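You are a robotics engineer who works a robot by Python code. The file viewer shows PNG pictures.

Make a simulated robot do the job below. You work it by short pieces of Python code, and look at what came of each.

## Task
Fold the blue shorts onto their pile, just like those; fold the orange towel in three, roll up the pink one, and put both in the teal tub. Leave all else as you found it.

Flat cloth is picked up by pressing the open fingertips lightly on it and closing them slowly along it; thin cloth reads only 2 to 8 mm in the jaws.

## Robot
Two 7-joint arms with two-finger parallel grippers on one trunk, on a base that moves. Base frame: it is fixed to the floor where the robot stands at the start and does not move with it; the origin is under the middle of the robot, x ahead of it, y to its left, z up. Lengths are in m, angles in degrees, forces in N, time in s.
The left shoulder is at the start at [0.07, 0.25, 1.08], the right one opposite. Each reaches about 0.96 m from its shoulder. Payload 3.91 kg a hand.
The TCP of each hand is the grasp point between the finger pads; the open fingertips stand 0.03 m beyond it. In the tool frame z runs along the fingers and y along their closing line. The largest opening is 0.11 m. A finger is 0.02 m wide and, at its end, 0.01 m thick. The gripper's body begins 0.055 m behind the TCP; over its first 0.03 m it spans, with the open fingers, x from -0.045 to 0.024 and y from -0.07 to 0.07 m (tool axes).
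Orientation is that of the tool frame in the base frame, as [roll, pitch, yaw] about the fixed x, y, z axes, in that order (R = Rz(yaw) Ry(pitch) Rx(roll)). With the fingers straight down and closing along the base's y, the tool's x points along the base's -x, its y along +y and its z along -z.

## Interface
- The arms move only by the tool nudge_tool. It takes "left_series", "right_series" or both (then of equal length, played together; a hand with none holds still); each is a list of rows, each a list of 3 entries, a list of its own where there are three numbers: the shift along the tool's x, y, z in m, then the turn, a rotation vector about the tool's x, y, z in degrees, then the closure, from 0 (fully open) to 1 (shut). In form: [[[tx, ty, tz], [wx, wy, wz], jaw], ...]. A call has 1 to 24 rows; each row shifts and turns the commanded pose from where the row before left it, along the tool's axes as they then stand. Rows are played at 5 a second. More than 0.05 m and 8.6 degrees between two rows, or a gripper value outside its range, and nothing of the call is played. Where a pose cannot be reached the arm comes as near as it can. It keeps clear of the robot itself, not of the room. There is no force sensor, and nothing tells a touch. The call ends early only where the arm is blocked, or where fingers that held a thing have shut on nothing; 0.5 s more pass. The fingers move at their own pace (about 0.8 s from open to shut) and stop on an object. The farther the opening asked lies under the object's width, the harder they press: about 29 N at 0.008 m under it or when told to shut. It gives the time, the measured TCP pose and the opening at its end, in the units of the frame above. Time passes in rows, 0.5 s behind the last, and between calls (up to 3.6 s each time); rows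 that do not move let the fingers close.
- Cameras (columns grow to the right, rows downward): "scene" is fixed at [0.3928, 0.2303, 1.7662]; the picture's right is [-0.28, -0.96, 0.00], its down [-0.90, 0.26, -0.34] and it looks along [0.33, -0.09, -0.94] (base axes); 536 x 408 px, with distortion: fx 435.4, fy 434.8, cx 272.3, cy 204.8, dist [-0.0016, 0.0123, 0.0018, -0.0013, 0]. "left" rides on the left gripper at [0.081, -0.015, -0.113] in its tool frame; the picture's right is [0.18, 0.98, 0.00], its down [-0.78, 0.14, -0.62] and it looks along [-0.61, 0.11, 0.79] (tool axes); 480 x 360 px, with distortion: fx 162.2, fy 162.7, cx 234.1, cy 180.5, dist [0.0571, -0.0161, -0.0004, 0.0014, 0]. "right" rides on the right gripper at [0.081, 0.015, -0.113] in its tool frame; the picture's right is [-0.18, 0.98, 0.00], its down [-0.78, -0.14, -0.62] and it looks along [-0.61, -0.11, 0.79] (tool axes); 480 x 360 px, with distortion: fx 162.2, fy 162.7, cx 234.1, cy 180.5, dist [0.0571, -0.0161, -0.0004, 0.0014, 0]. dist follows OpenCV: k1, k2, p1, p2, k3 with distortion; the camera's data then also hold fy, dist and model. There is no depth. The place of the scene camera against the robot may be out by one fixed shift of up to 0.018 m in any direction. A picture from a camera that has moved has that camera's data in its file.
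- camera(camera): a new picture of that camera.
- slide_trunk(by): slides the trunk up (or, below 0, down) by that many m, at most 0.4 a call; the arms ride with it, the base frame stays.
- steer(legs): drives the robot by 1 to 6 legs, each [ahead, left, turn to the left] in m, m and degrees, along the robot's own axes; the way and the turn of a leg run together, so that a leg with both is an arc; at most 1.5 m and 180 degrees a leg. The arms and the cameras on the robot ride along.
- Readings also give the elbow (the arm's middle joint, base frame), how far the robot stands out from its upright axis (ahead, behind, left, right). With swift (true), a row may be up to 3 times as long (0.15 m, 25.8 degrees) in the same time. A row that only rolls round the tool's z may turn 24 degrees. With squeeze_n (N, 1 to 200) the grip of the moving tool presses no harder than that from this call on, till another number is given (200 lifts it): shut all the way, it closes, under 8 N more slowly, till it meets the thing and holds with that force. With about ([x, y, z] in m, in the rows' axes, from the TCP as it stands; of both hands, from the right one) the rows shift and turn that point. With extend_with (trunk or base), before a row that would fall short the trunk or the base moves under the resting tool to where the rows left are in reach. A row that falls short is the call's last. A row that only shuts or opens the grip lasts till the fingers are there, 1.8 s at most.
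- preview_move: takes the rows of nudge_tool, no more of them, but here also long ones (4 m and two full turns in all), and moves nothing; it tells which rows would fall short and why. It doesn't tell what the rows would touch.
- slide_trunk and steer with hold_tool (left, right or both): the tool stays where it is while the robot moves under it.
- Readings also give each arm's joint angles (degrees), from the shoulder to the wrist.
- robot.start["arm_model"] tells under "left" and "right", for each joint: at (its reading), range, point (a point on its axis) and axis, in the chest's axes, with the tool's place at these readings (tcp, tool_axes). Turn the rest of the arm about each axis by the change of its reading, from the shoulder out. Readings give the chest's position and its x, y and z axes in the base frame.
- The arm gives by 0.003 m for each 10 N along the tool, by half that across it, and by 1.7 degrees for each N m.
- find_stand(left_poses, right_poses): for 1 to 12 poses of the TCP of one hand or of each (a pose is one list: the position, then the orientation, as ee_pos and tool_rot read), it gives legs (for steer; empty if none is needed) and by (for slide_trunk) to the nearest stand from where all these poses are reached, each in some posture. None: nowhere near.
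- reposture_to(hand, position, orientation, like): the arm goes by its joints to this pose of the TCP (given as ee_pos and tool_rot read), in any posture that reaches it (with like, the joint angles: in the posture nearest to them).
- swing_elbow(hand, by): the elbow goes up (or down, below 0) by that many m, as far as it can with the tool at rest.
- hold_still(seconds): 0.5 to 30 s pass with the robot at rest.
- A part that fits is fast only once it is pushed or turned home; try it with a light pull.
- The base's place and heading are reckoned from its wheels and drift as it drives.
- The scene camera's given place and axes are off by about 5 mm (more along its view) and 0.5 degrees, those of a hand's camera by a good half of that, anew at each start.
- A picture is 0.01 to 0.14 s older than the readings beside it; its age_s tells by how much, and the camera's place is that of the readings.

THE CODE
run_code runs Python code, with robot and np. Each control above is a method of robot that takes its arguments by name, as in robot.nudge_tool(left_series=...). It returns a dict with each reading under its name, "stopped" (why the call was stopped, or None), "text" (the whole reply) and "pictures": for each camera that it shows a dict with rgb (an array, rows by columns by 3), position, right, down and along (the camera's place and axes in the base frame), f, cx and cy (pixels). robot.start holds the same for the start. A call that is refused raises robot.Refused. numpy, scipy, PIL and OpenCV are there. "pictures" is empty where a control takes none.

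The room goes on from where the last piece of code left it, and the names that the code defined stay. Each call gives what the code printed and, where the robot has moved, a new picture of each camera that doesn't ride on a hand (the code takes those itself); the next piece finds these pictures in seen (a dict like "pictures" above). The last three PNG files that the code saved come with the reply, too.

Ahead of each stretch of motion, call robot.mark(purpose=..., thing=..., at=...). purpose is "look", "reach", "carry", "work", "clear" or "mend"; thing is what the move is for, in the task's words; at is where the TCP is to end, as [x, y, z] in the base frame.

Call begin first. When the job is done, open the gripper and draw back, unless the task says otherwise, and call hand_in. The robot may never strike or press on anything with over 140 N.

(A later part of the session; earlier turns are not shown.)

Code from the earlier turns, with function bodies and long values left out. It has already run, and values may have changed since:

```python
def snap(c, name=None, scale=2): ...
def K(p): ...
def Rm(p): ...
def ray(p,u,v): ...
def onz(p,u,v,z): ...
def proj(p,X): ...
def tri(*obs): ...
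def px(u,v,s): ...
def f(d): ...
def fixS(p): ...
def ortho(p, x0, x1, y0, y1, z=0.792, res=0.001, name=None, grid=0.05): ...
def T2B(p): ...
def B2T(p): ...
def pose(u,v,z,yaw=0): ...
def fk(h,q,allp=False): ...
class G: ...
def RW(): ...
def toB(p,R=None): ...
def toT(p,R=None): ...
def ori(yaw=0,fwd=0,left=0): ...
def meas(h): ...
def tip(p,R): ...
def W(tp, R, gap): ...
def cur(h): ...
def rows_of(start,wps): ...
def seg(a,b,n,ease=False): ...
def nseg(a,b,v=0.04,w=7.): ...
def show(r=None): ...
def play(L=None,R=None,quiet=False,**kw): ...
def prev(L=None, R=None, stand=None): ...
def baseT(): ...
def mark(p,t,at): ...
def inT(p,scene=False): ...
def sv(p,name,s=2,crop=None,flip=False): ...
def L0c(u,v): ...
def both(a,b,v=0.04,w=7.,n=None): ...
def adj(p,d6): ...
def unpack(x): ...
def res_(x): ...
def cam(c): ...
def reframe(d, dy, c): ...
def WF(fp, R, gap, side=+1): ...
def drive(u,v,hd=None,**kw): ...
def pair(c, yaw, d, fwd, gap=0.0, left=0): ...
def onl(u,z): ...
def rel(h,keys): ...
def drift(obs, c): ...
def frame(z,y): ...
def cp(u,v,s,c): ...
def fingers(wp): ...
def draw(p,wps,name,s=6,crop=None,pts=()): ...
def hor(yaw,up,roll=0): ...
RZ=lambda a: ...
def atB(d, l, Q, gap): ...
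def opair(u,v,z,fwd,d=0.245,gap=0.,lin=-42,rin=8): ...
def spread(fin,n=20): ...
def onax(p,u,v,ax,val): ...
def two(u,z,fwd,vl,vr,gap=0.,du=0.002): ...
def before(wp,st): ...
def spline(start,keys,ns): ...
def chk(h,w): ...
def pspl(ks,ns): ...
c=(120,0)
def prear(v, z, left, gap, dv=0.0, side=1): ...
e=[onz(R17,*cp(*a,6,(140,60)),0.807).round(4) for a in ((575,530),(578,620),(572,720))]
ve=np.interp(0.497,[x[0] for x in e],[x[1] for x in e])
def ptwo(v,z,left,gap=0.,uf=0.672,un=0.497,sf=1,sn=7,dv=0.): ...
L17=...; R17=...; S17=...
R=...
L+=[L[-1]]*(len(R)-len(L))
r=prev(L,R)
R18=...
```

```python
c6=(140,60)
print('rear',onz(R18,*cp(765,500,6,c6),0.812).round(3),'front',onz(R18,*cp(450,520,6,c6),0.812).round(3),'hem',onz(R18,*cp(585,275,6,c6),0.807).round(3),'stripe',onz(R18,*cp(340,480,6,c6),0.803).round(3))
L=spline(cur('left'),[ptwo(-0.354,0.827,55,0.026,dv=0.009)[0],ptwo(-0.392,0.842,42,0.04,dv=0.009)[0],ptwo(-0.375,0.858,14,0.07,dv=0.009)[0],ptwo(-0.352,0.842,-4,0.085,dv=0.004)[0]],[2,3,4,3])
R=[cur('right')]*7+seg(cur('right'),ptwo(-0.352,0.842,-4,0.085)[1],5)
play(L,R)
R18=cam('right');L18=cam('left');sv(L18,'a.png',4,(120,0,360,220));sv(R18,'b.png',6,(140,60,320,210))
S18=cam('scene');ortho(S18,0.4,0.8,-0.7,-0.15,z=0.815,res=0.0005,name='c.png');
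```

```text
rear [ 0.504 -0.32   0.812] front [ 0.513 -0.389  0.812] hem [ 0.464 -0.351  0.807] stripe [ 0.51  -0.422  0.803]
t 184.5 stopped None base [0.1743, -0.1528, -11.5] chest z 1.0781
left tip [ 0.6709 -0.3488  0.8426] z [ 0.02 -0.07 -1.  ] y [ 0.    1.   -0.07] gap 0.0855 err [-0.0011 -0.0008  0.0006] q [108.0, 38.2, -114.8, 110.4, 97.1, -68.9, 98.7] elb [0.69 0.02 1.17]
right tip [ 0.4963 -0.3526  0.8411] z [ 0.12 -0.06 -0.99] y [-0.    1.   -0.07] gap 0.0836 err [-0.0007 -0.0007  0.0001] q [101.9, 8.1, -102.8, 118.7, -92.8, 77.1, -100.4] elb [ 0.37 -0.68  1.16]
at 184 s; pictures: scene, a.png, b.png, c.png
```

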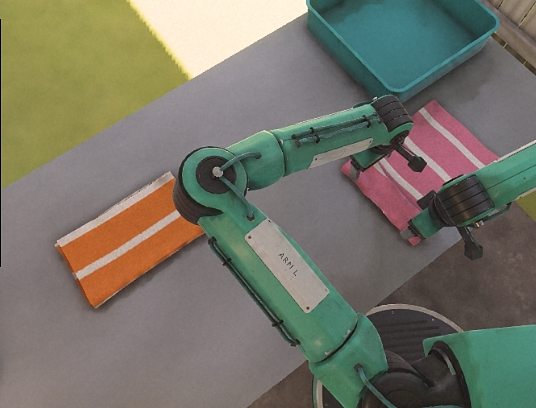

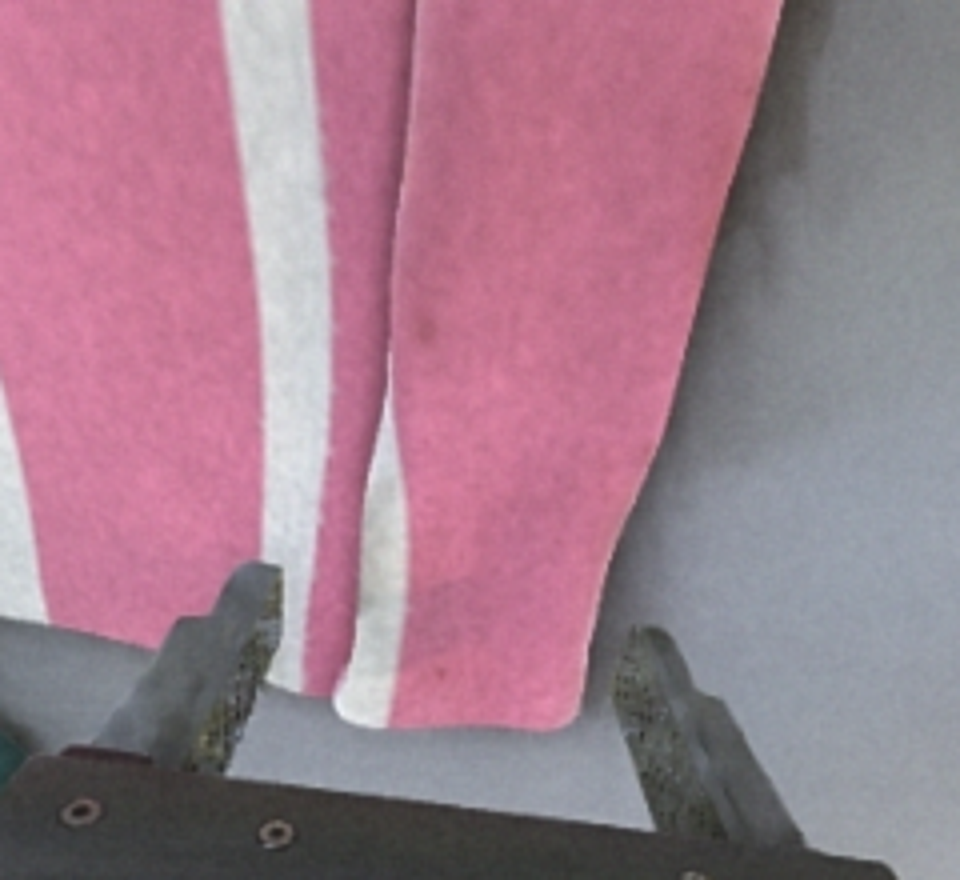

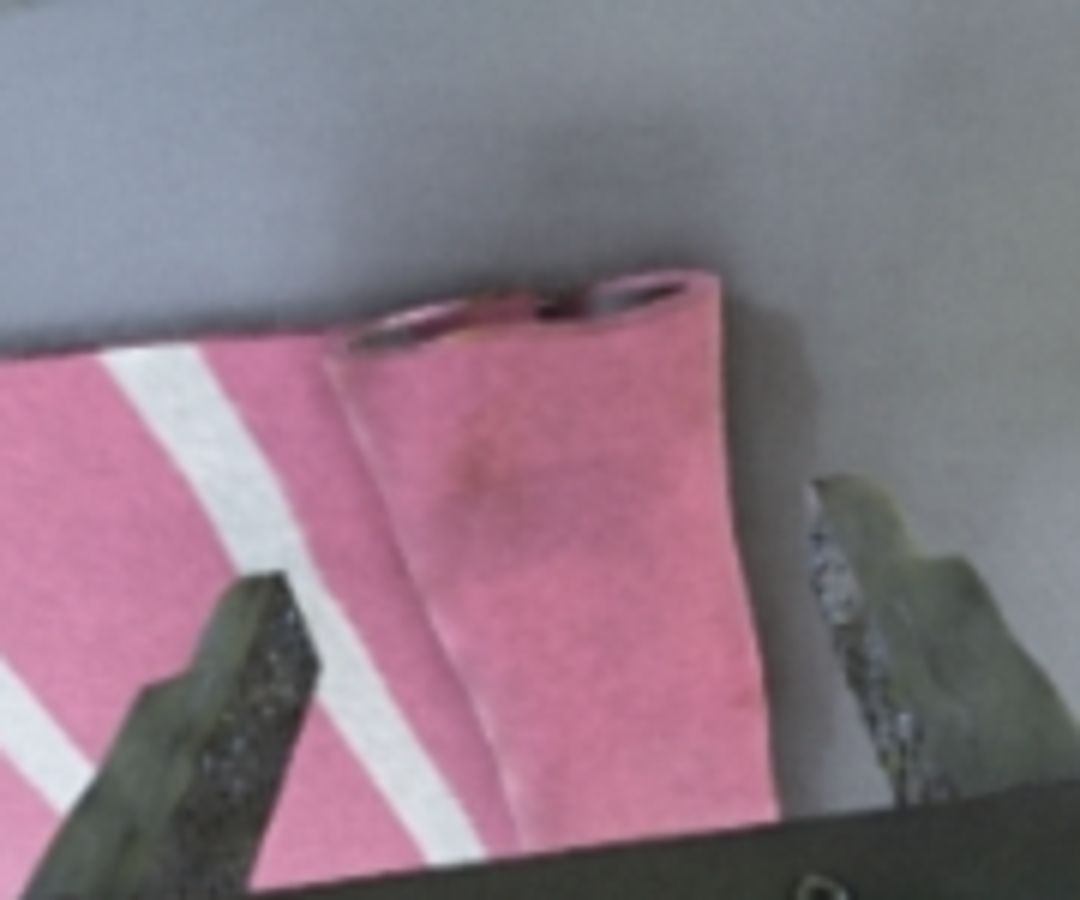

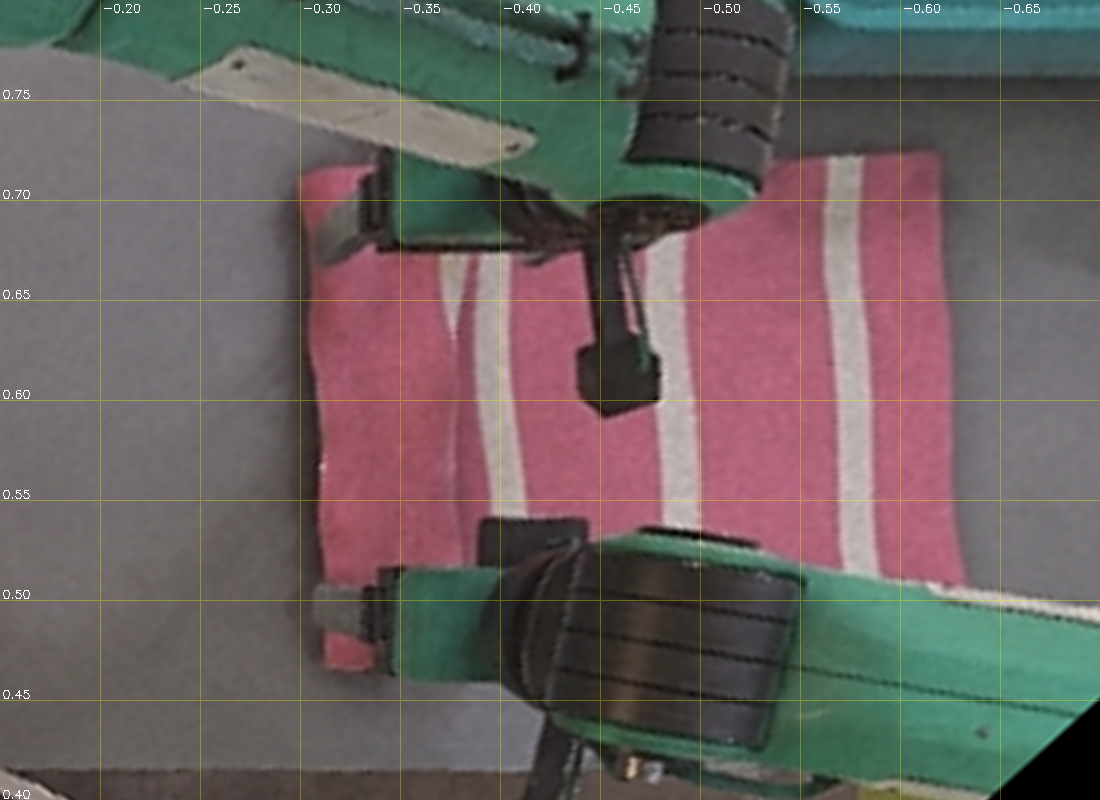

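```python
def prear(v,z,left,gap,dv=0.,side=1):
    return WF([0.672,v+dv,z],ori(0,1,left),gap,side),WF([0.50,v,z-0.0005],ori(0,7,left),gap,side)
print(onz(R18,*cp(722,450,6,c6),0.812).round(3),onz(R18,*cp(385,500,6,c6),0.812).round(3),onz(L18,*cp(612,560,4,c),0.812).round(3),onz(L18,*cp(360,560,4,c),0.812).round(3))
mark('work','pink towel',[0.5,-0.335,0.837])
a=prear(-0.311,0.8068,0,0.09,0.008);b=prear(-0.316,0.8068,0,0.042,0.008)
L,R=both(*a,n=3)
L+=seg(a[0],b[0],6);R+=seg(a[1],b[1],6)
play(L,R)
R19=cam('right');L19=cam('left');sv(L19,'a.png',4,(120,0,360,220));sv(R19,'b.png',6,(140,60,320,210))
S19=cam('scene');ortho(S19,0.4,0.8,-0.7,-0.15,z=0.815,res=0.0005,name='c.png');
```

```text
[ 0.492 -0.323  0.812] [ 0.493 -0.386  0.812] [ 0.657 -0.311  0.812] [ 0.672 -0.38   0.812]
t 186.8 stopped None base [0.1743, -0.1528, -11.5] chest z 1.0781
left tip [ 0.6709 -0.3294  0.8075] z [ 0.02 -0.   -1.  ] y [ 0.  1. -0.] gap 0.0407 err [-0.0011 -0.0003  0.0007] q [105.4, 38.1, -117.0, 110.5, 94.5, -69.7, 99.2] elb [0.7  0.02 1.16]
right tip [ 0.4993 -0.3375  0.806 ] z [ 0.13 -0.   -0.99] y [-0.  1. -0.] gap 0.0403 err [-0.0008 -0.0004 -0.0003] q [97.5, 7.5, -104.7, 117.7, -97.3, 73.3, -99.4] elb [ 0.38 -0.68  1.13]
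at 187 s; pictures: scene, a.png, b.png, c.png
```

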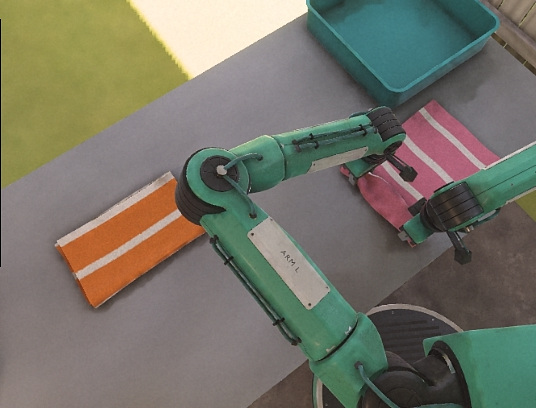

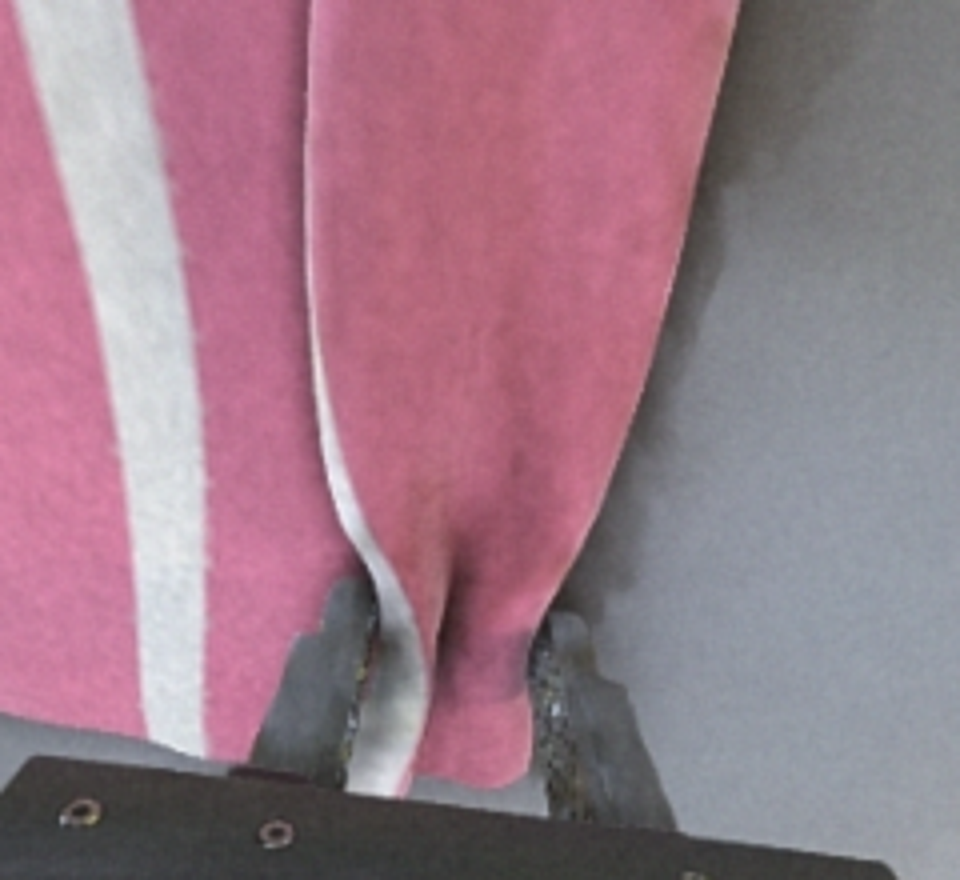

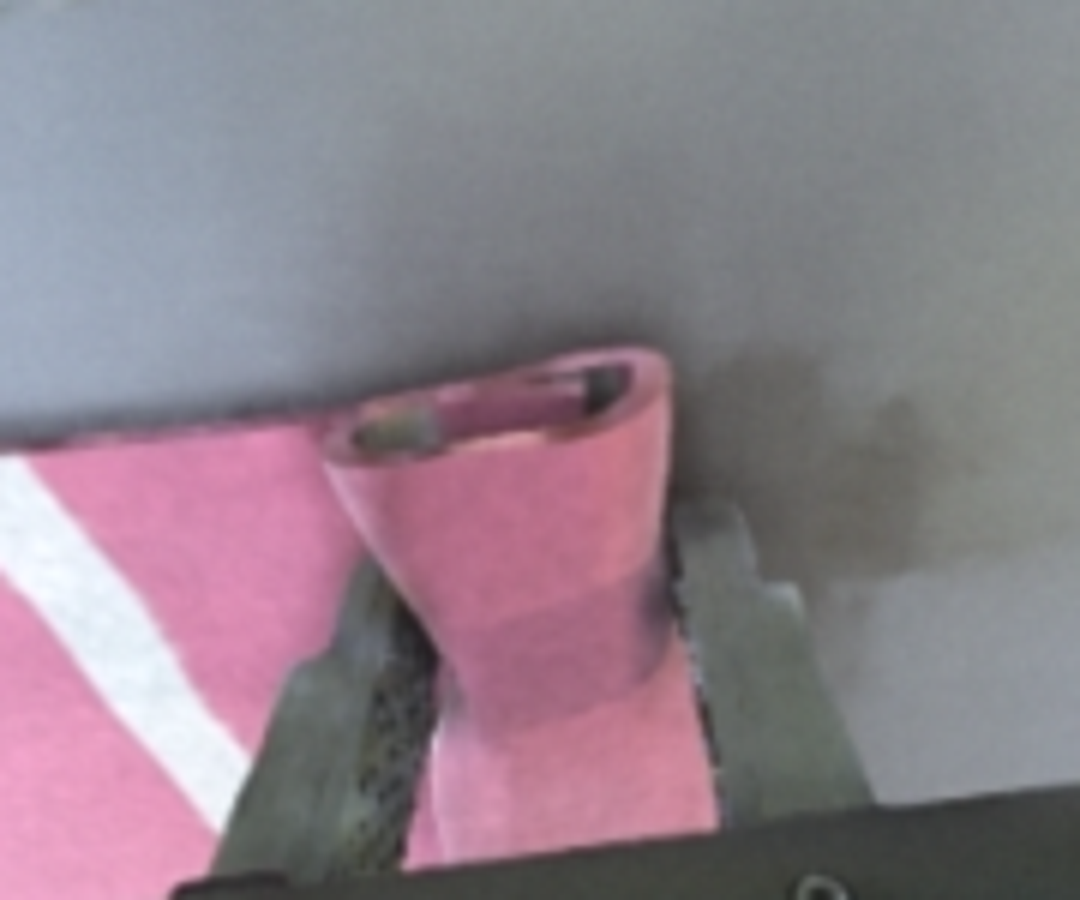

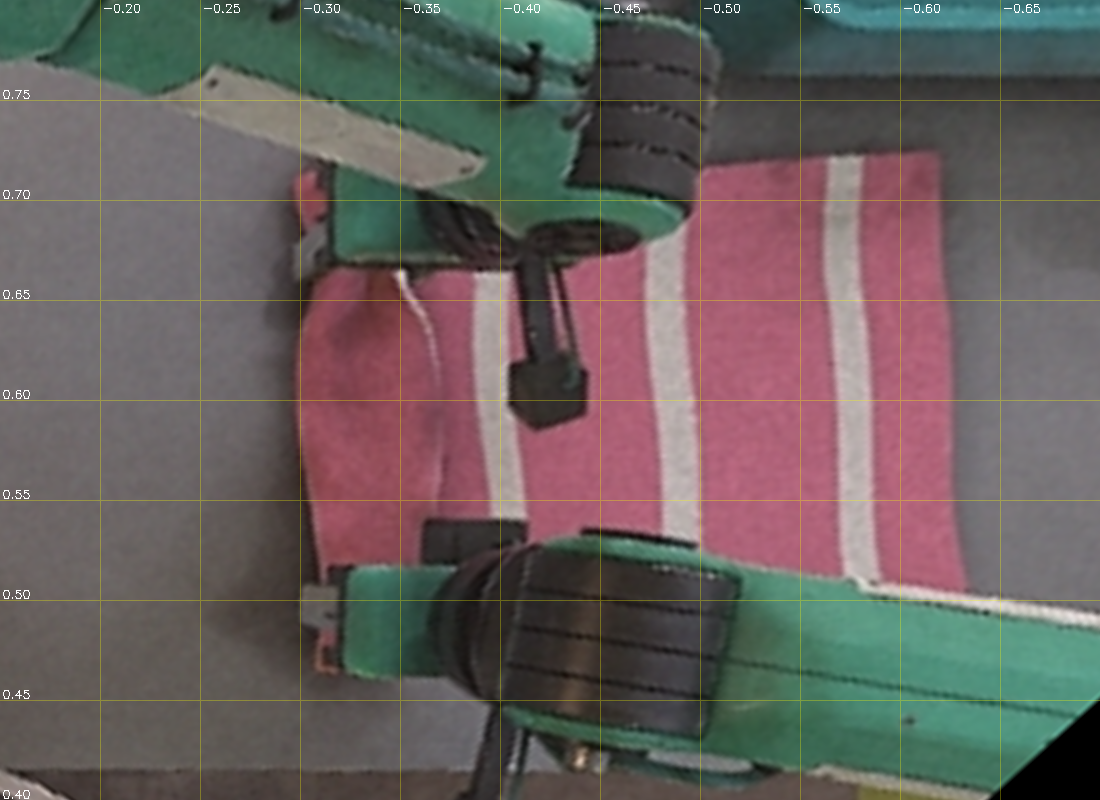

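```python
S=cam('scene');L=cam('left');R=cam('right')
sv(R,'b.png',6,(140,60,320,210))
sv(L,'a.png',4,(120,0,360,220))
ortho(S,0.4,0.8,-0.7,-0.15,z=0.815,res=0.0005,name='c.png')
show()
```

```text
t 186.8 stopped None base [0.1743, -0.1528, -11.5] chest z 1.0781
left tip [ 0.6709 -0.3294  0.8075] z [ 0.02 -0.   -1.  ] y [ 0.  1. -0.] gap 0.0407 err [-0.0011 -0.0003  0.0007] q [105.4, 38.1, -117.0, 110.5, 94.5, -69.7, 99.2] elb [0.7  0.02 1.16]
right tip [ 0.4993 -0.3375  0.806 ] z [ 0.13 -0.   -0.99] y [-0.  1. -0.] gap 0.0403 err [-0.0008 -0.0004 -0.0003] q [97.5, 7.5, -104.7, 117.7, -97.3, 73.3, -99.4] elb [ 0.38 -0.68  1.13]
at 187 s; pictures: b.png, a.png, c.png
```

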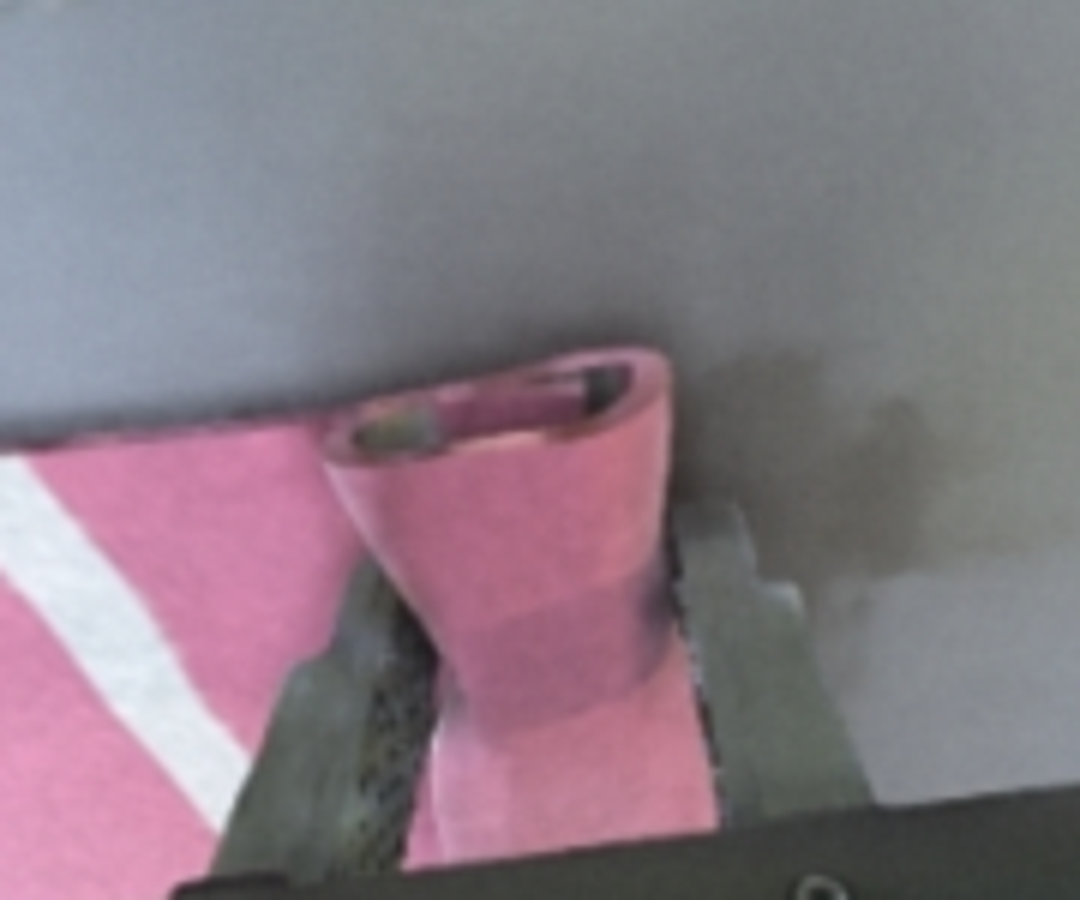

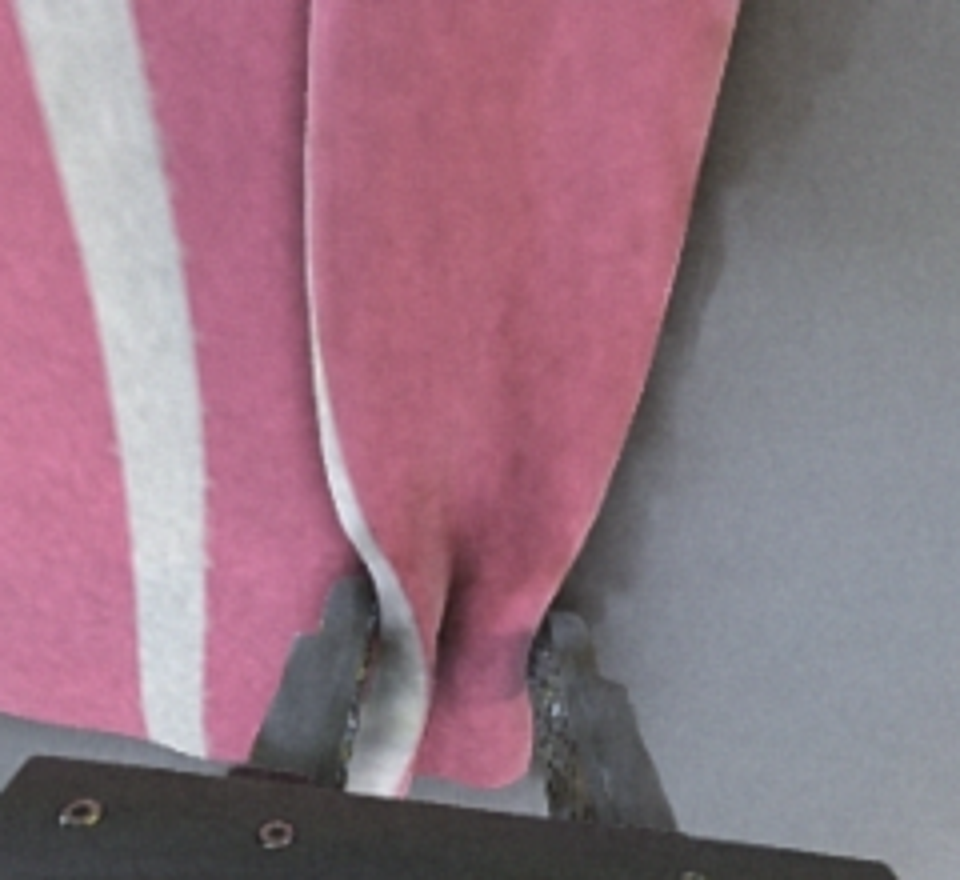

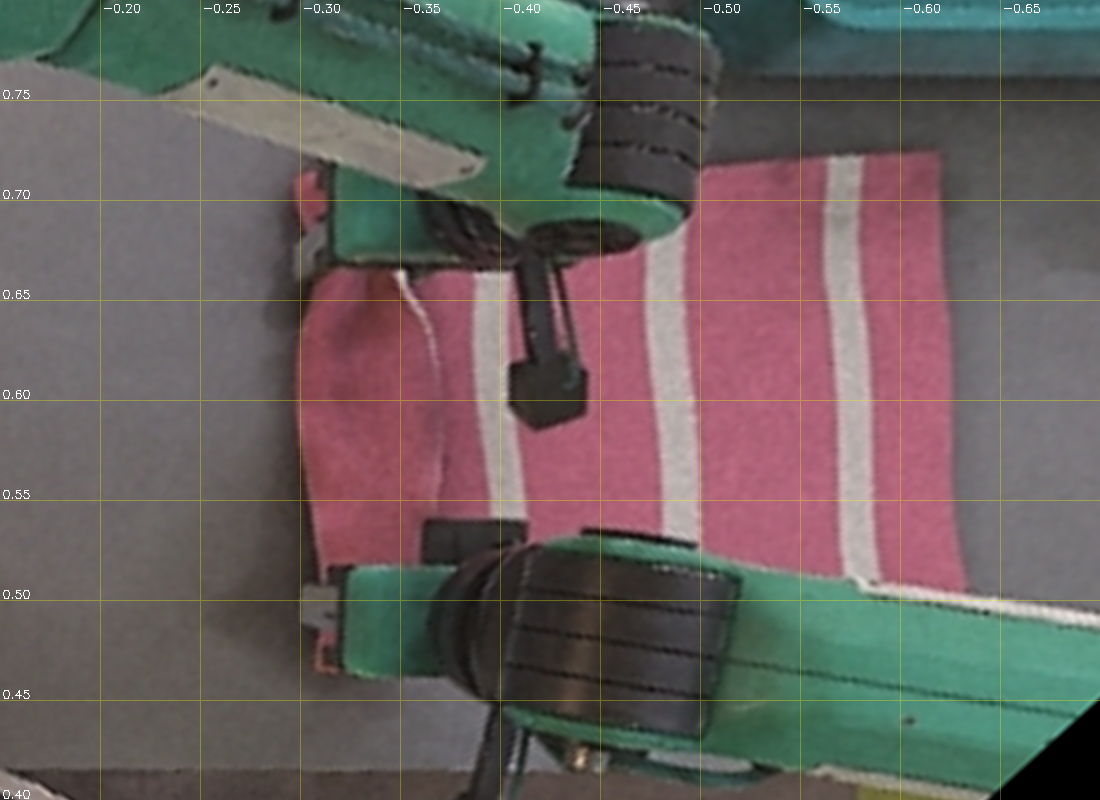

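```python
def pfront(v,th,gap,dv=0.008,z0=0.807): return prear(v,z0+0.01*np.sin(np.radians(max(th,0))),th,gap,dv=dv,side=-1)
N=8
ks=[pfront(-0.3575-0.002*i/N,52*i/N,0.040-0.011*min(1,i/5)) for i in range(1,N+1)]
Lw=[k[0] for k in ks];Rw=[k[1] for k in ks]
print(chk('left',Lw),chk('right',Rw))
r=prev(Lw,Rw)
if 'every row' in r['text']:
    mark('work','pink towel',Rw[-1][0])
    play(Lw,Rw)
    S=cam('scene');L=cam('left');R=cam('right')
    sv(R,'b.png',6,(140,60,320,210))
    sv(L,'a.png',4,(120,0,360,220))
    ortho(S,0.4,0.8,-0.7,-0.15,z=0.815,res=0.0005,name='c.png')
```

```text
(np.float64(0.006), np.float64(6.5)) (np.float64(0.006), np.float64(6.5))
every row is in reach
t 189.6 stopped None base [0.1743, -0.1528, -11.5] chest z 1.0801
left tip [ 0.6708 -0.3431  0.8263] z [ 0.01  0.79 -0.62] y [-0.    0.62  0.79] gap 0.0285 err [-0.0011 -0.0005  0.    ] q [101.7, 7.0, -126.6, 79.1, 112.3, -110.7, 92.7] elb [ 0.66 -0.19  1.15]
right tip [ 0.4988 -0.3516  0.8258] z [ 0.12  0.78 -0.61] y [-0.    0.62  0.79] gap 0.0285 err [-0.0013 -0.001  -0.    ] q [72.8, 35.0, -89.5, 117.0, -73.6, 44.8, -139.6] elb [ 0.22 -0.8   0.98]
at 190 s; pictures: scene, b.png, a.png, c.png
```

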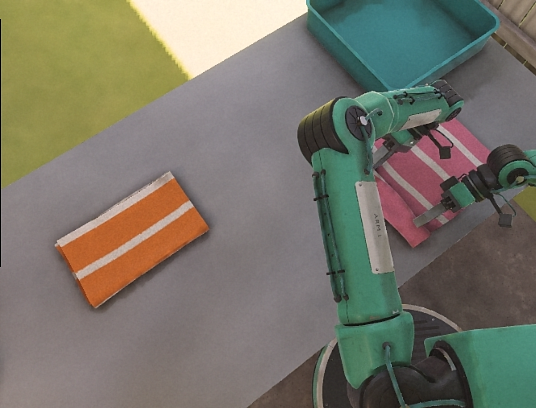

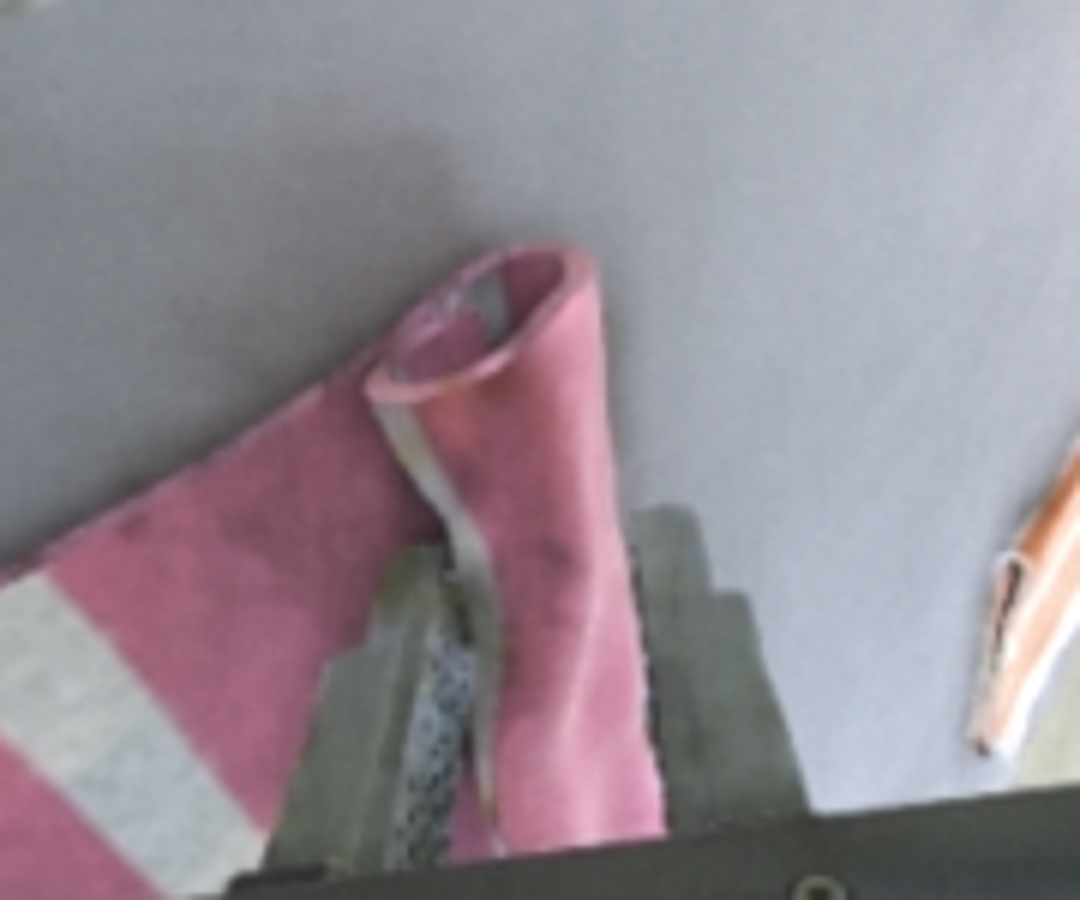

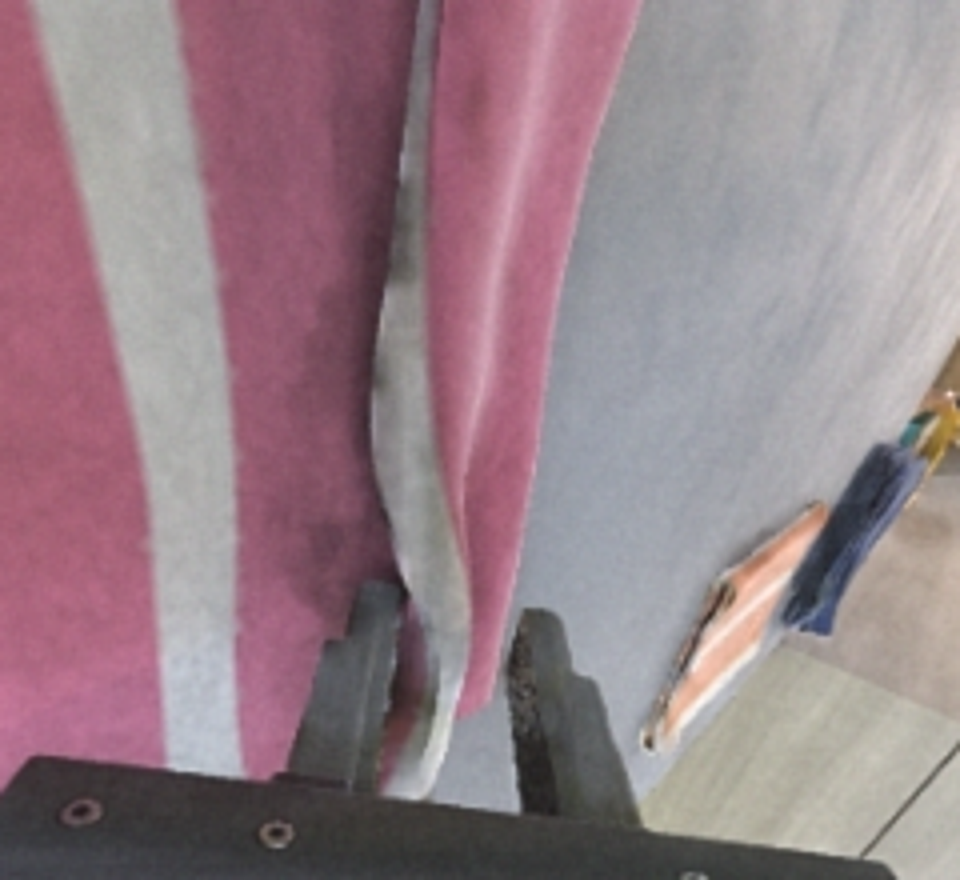

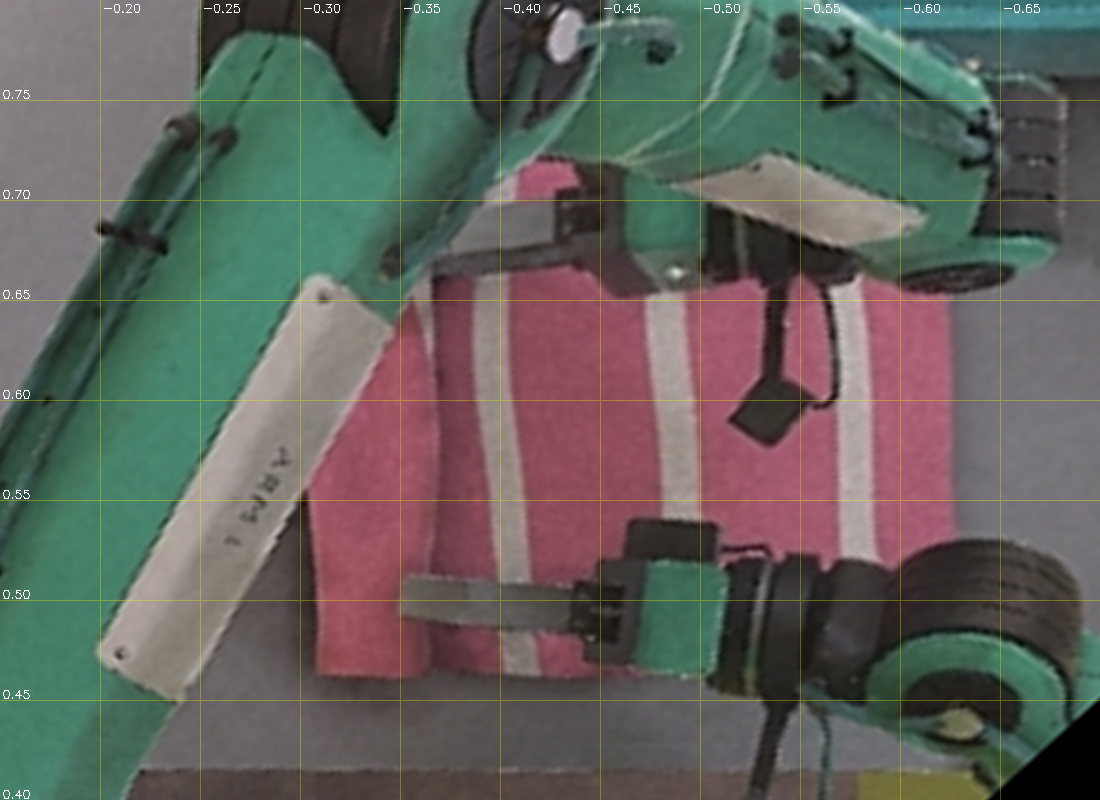

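```python
sv(R,'b.png',10,(180,90,280,210))
sv(L,'a.png',10,(180,100,280,210))
sv(S,'c.png',8,(350,110,500,260))
# near end cross-section on the plane u=0.463
for q in [(372,385),(400,400),(480,370),(560,300),(592,270),(570,243),(500,255),(440,300),(385,350),(330,390)]:
    print(q,onax(R,*cp(q[0],q[1],6,(140,60)),0,0.463).round(4))
```

```text
(372, 385) [ 0.463  -0.3581  0.8049]
(400, 400) [ 0.463  -0.3603  0.8127]
(480, 370) [ 0.463  -0.3493  0.8189]
(560, 300) [ 0.463  -0.3265  0.8168]
(592, 270) [ 0.463  -0.3157  0.8155]
(570, 243) [ 0.463  -0.3068  0.8044]
(500, 255) [ 0.463  -0.3136  0.7939]
(440, 300) [ 0.463  -0.3314  0.7951]
(385, 350) [ 0.463  -0.3486  0.7985]
(330, 390) [ 0.463  -0.3615  0.7991]
at 190 s; pictures: b.png, a.png, c.png
```

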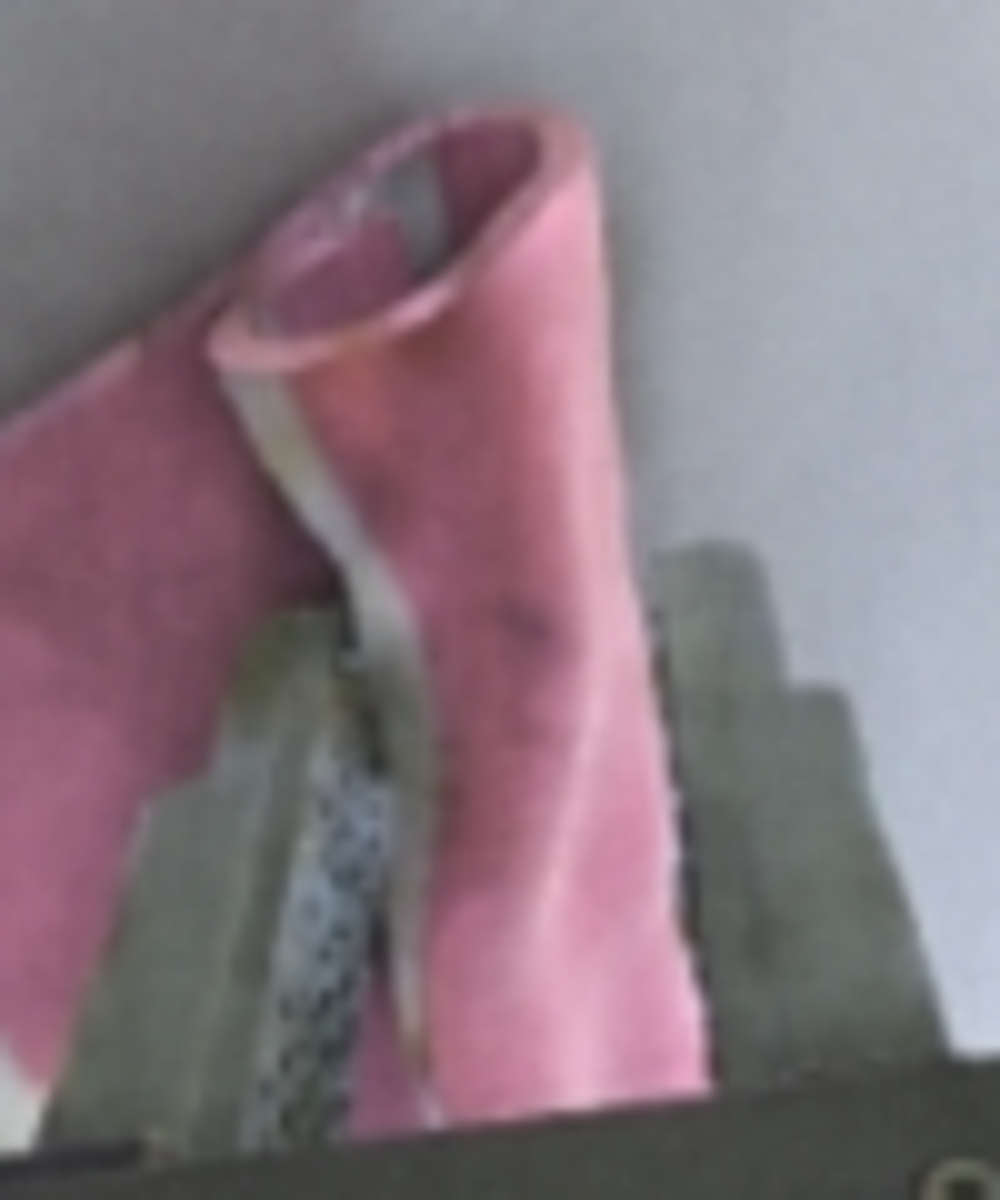

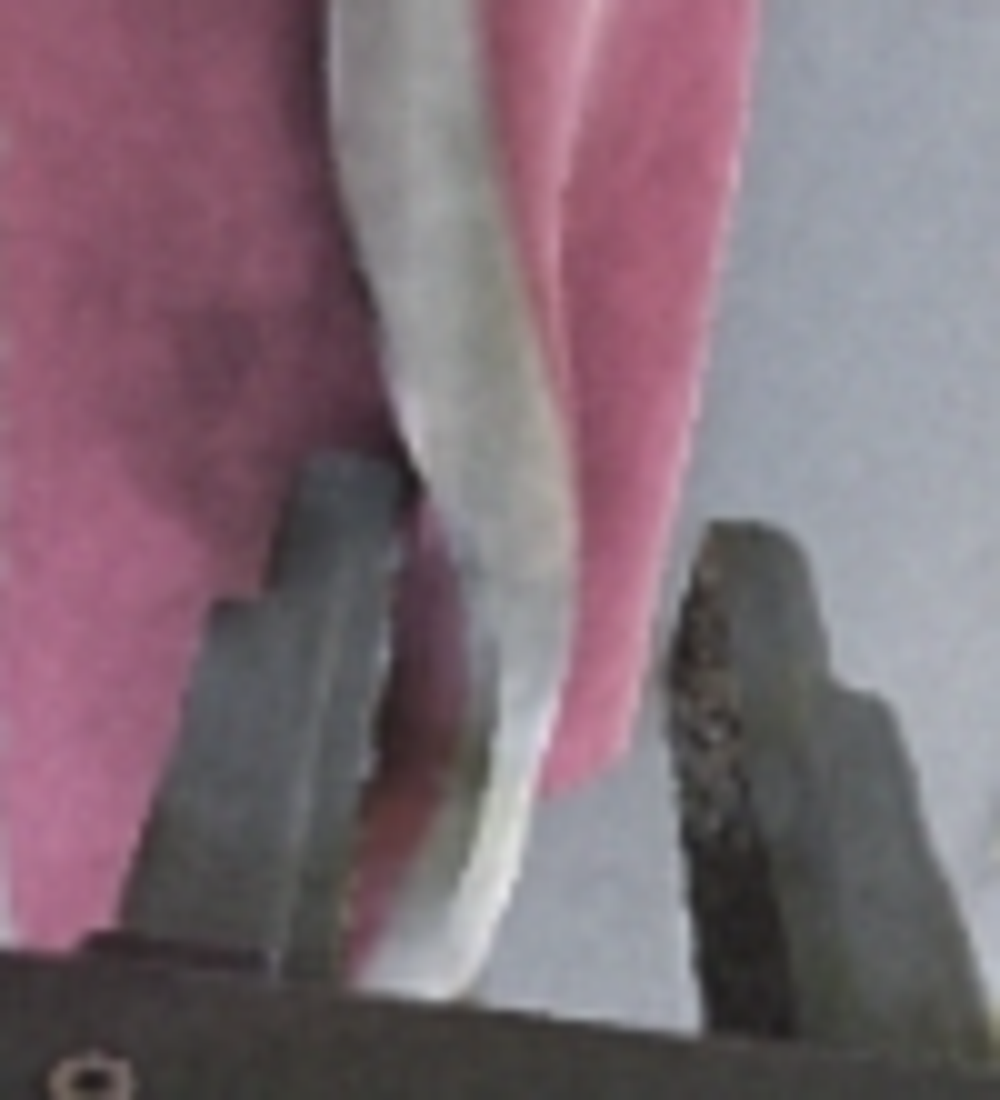

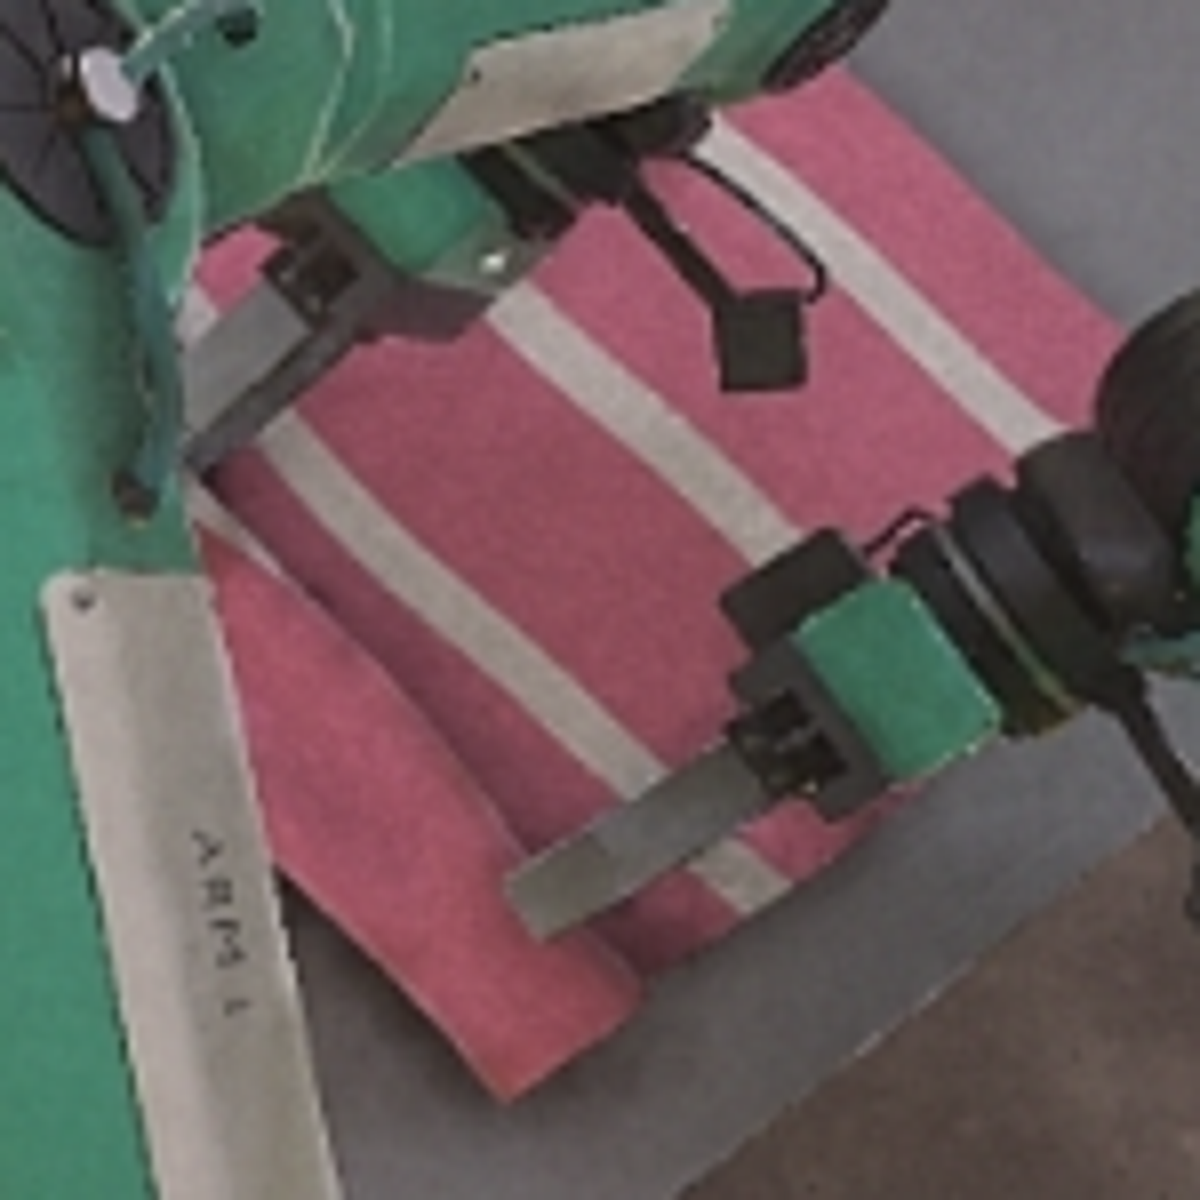

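```python
def pf(vl,vr,z,th,gap,side=-1,zr=-0.0012):   # per-hand v of one finger's inner tip edge
    return WF([0.672,vl,z],ori(0,1,th),gap,side),WF([0.50,vr,z+zr],ori(0,7,th),gap,side)
ks=[]
for i in range(1,7):
    t=i/6;th=52-45*t
    ks.append(pf(-0.3515-0.002*t,-0.3595-0.004*t,0.8058+0.01*np.sin(np.radians(th))+0.001*(1-t),th,0.029+0.003*min(1,2*t)))
for i in range(1,7):
    t=i/6;th=7+6*t
    ks.append(pf(-0.3535+0.003*t,-0.3635+0.003*t,0.8058+0.01*np.sin(np.radians(th)),th,0.032*(1-t)))
ks.append(ks[-1])
Lw=[k[0] for k in ks];Rw=[k[1] for k in ks]
print(chk('left',Lw),chk('right',Rw))
r=prev(Lw,Rw)
def look():
    global S,L,R
    S=cam('scene');L=cam('left');R=cam('right')
    sv(R,'b.png',6,(140,60,320,210))
    sv(L,'a.png',4,(120,0,360,220))
    ortho(S,0.4,0.8,-0.75,-0.2,z=0.815,res=0.0005,name='c.png')
if 'every row' in r['text']:
    mark('mend','pink towel',Rw[-1][0])
    play(Lw,Rw);look()
```

```text
(np.float64(0.005), np.float64(7.5)) (np.float64(0.005), np.float64(7.5))
every row is in reach
t 192.5 stopped None base [0.1743, -0.1528, -11.5] chest z 1.0803
left tip [ 0.6712 -0.3511  0.8082] z [ 0.02  0.23 -0.97] y [0.   0.97 0.23] gap 0.0065 err [-0.0008 -0.0007  0.0001] q [105.0, 26.9, -118.2, 100.8, 100.7, -80.2, 98.7] elb [ 0.7  -0.06  1.17]
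right tip [ 0.4993 -0.3606  0.8071] z [ 0.13  0.23 -0.97] y [0.   0.97 0.23] gap 0.0084 err [-0.0008 -0.0003  0.0002] q [93.7, 19.0, -103.3, 119.9, -95.9, 62.9, -107.8] elb [ 0.33 -0.74  1.1 ]
at 193 s; pictures: scene, b.png, a.png, c.png
```

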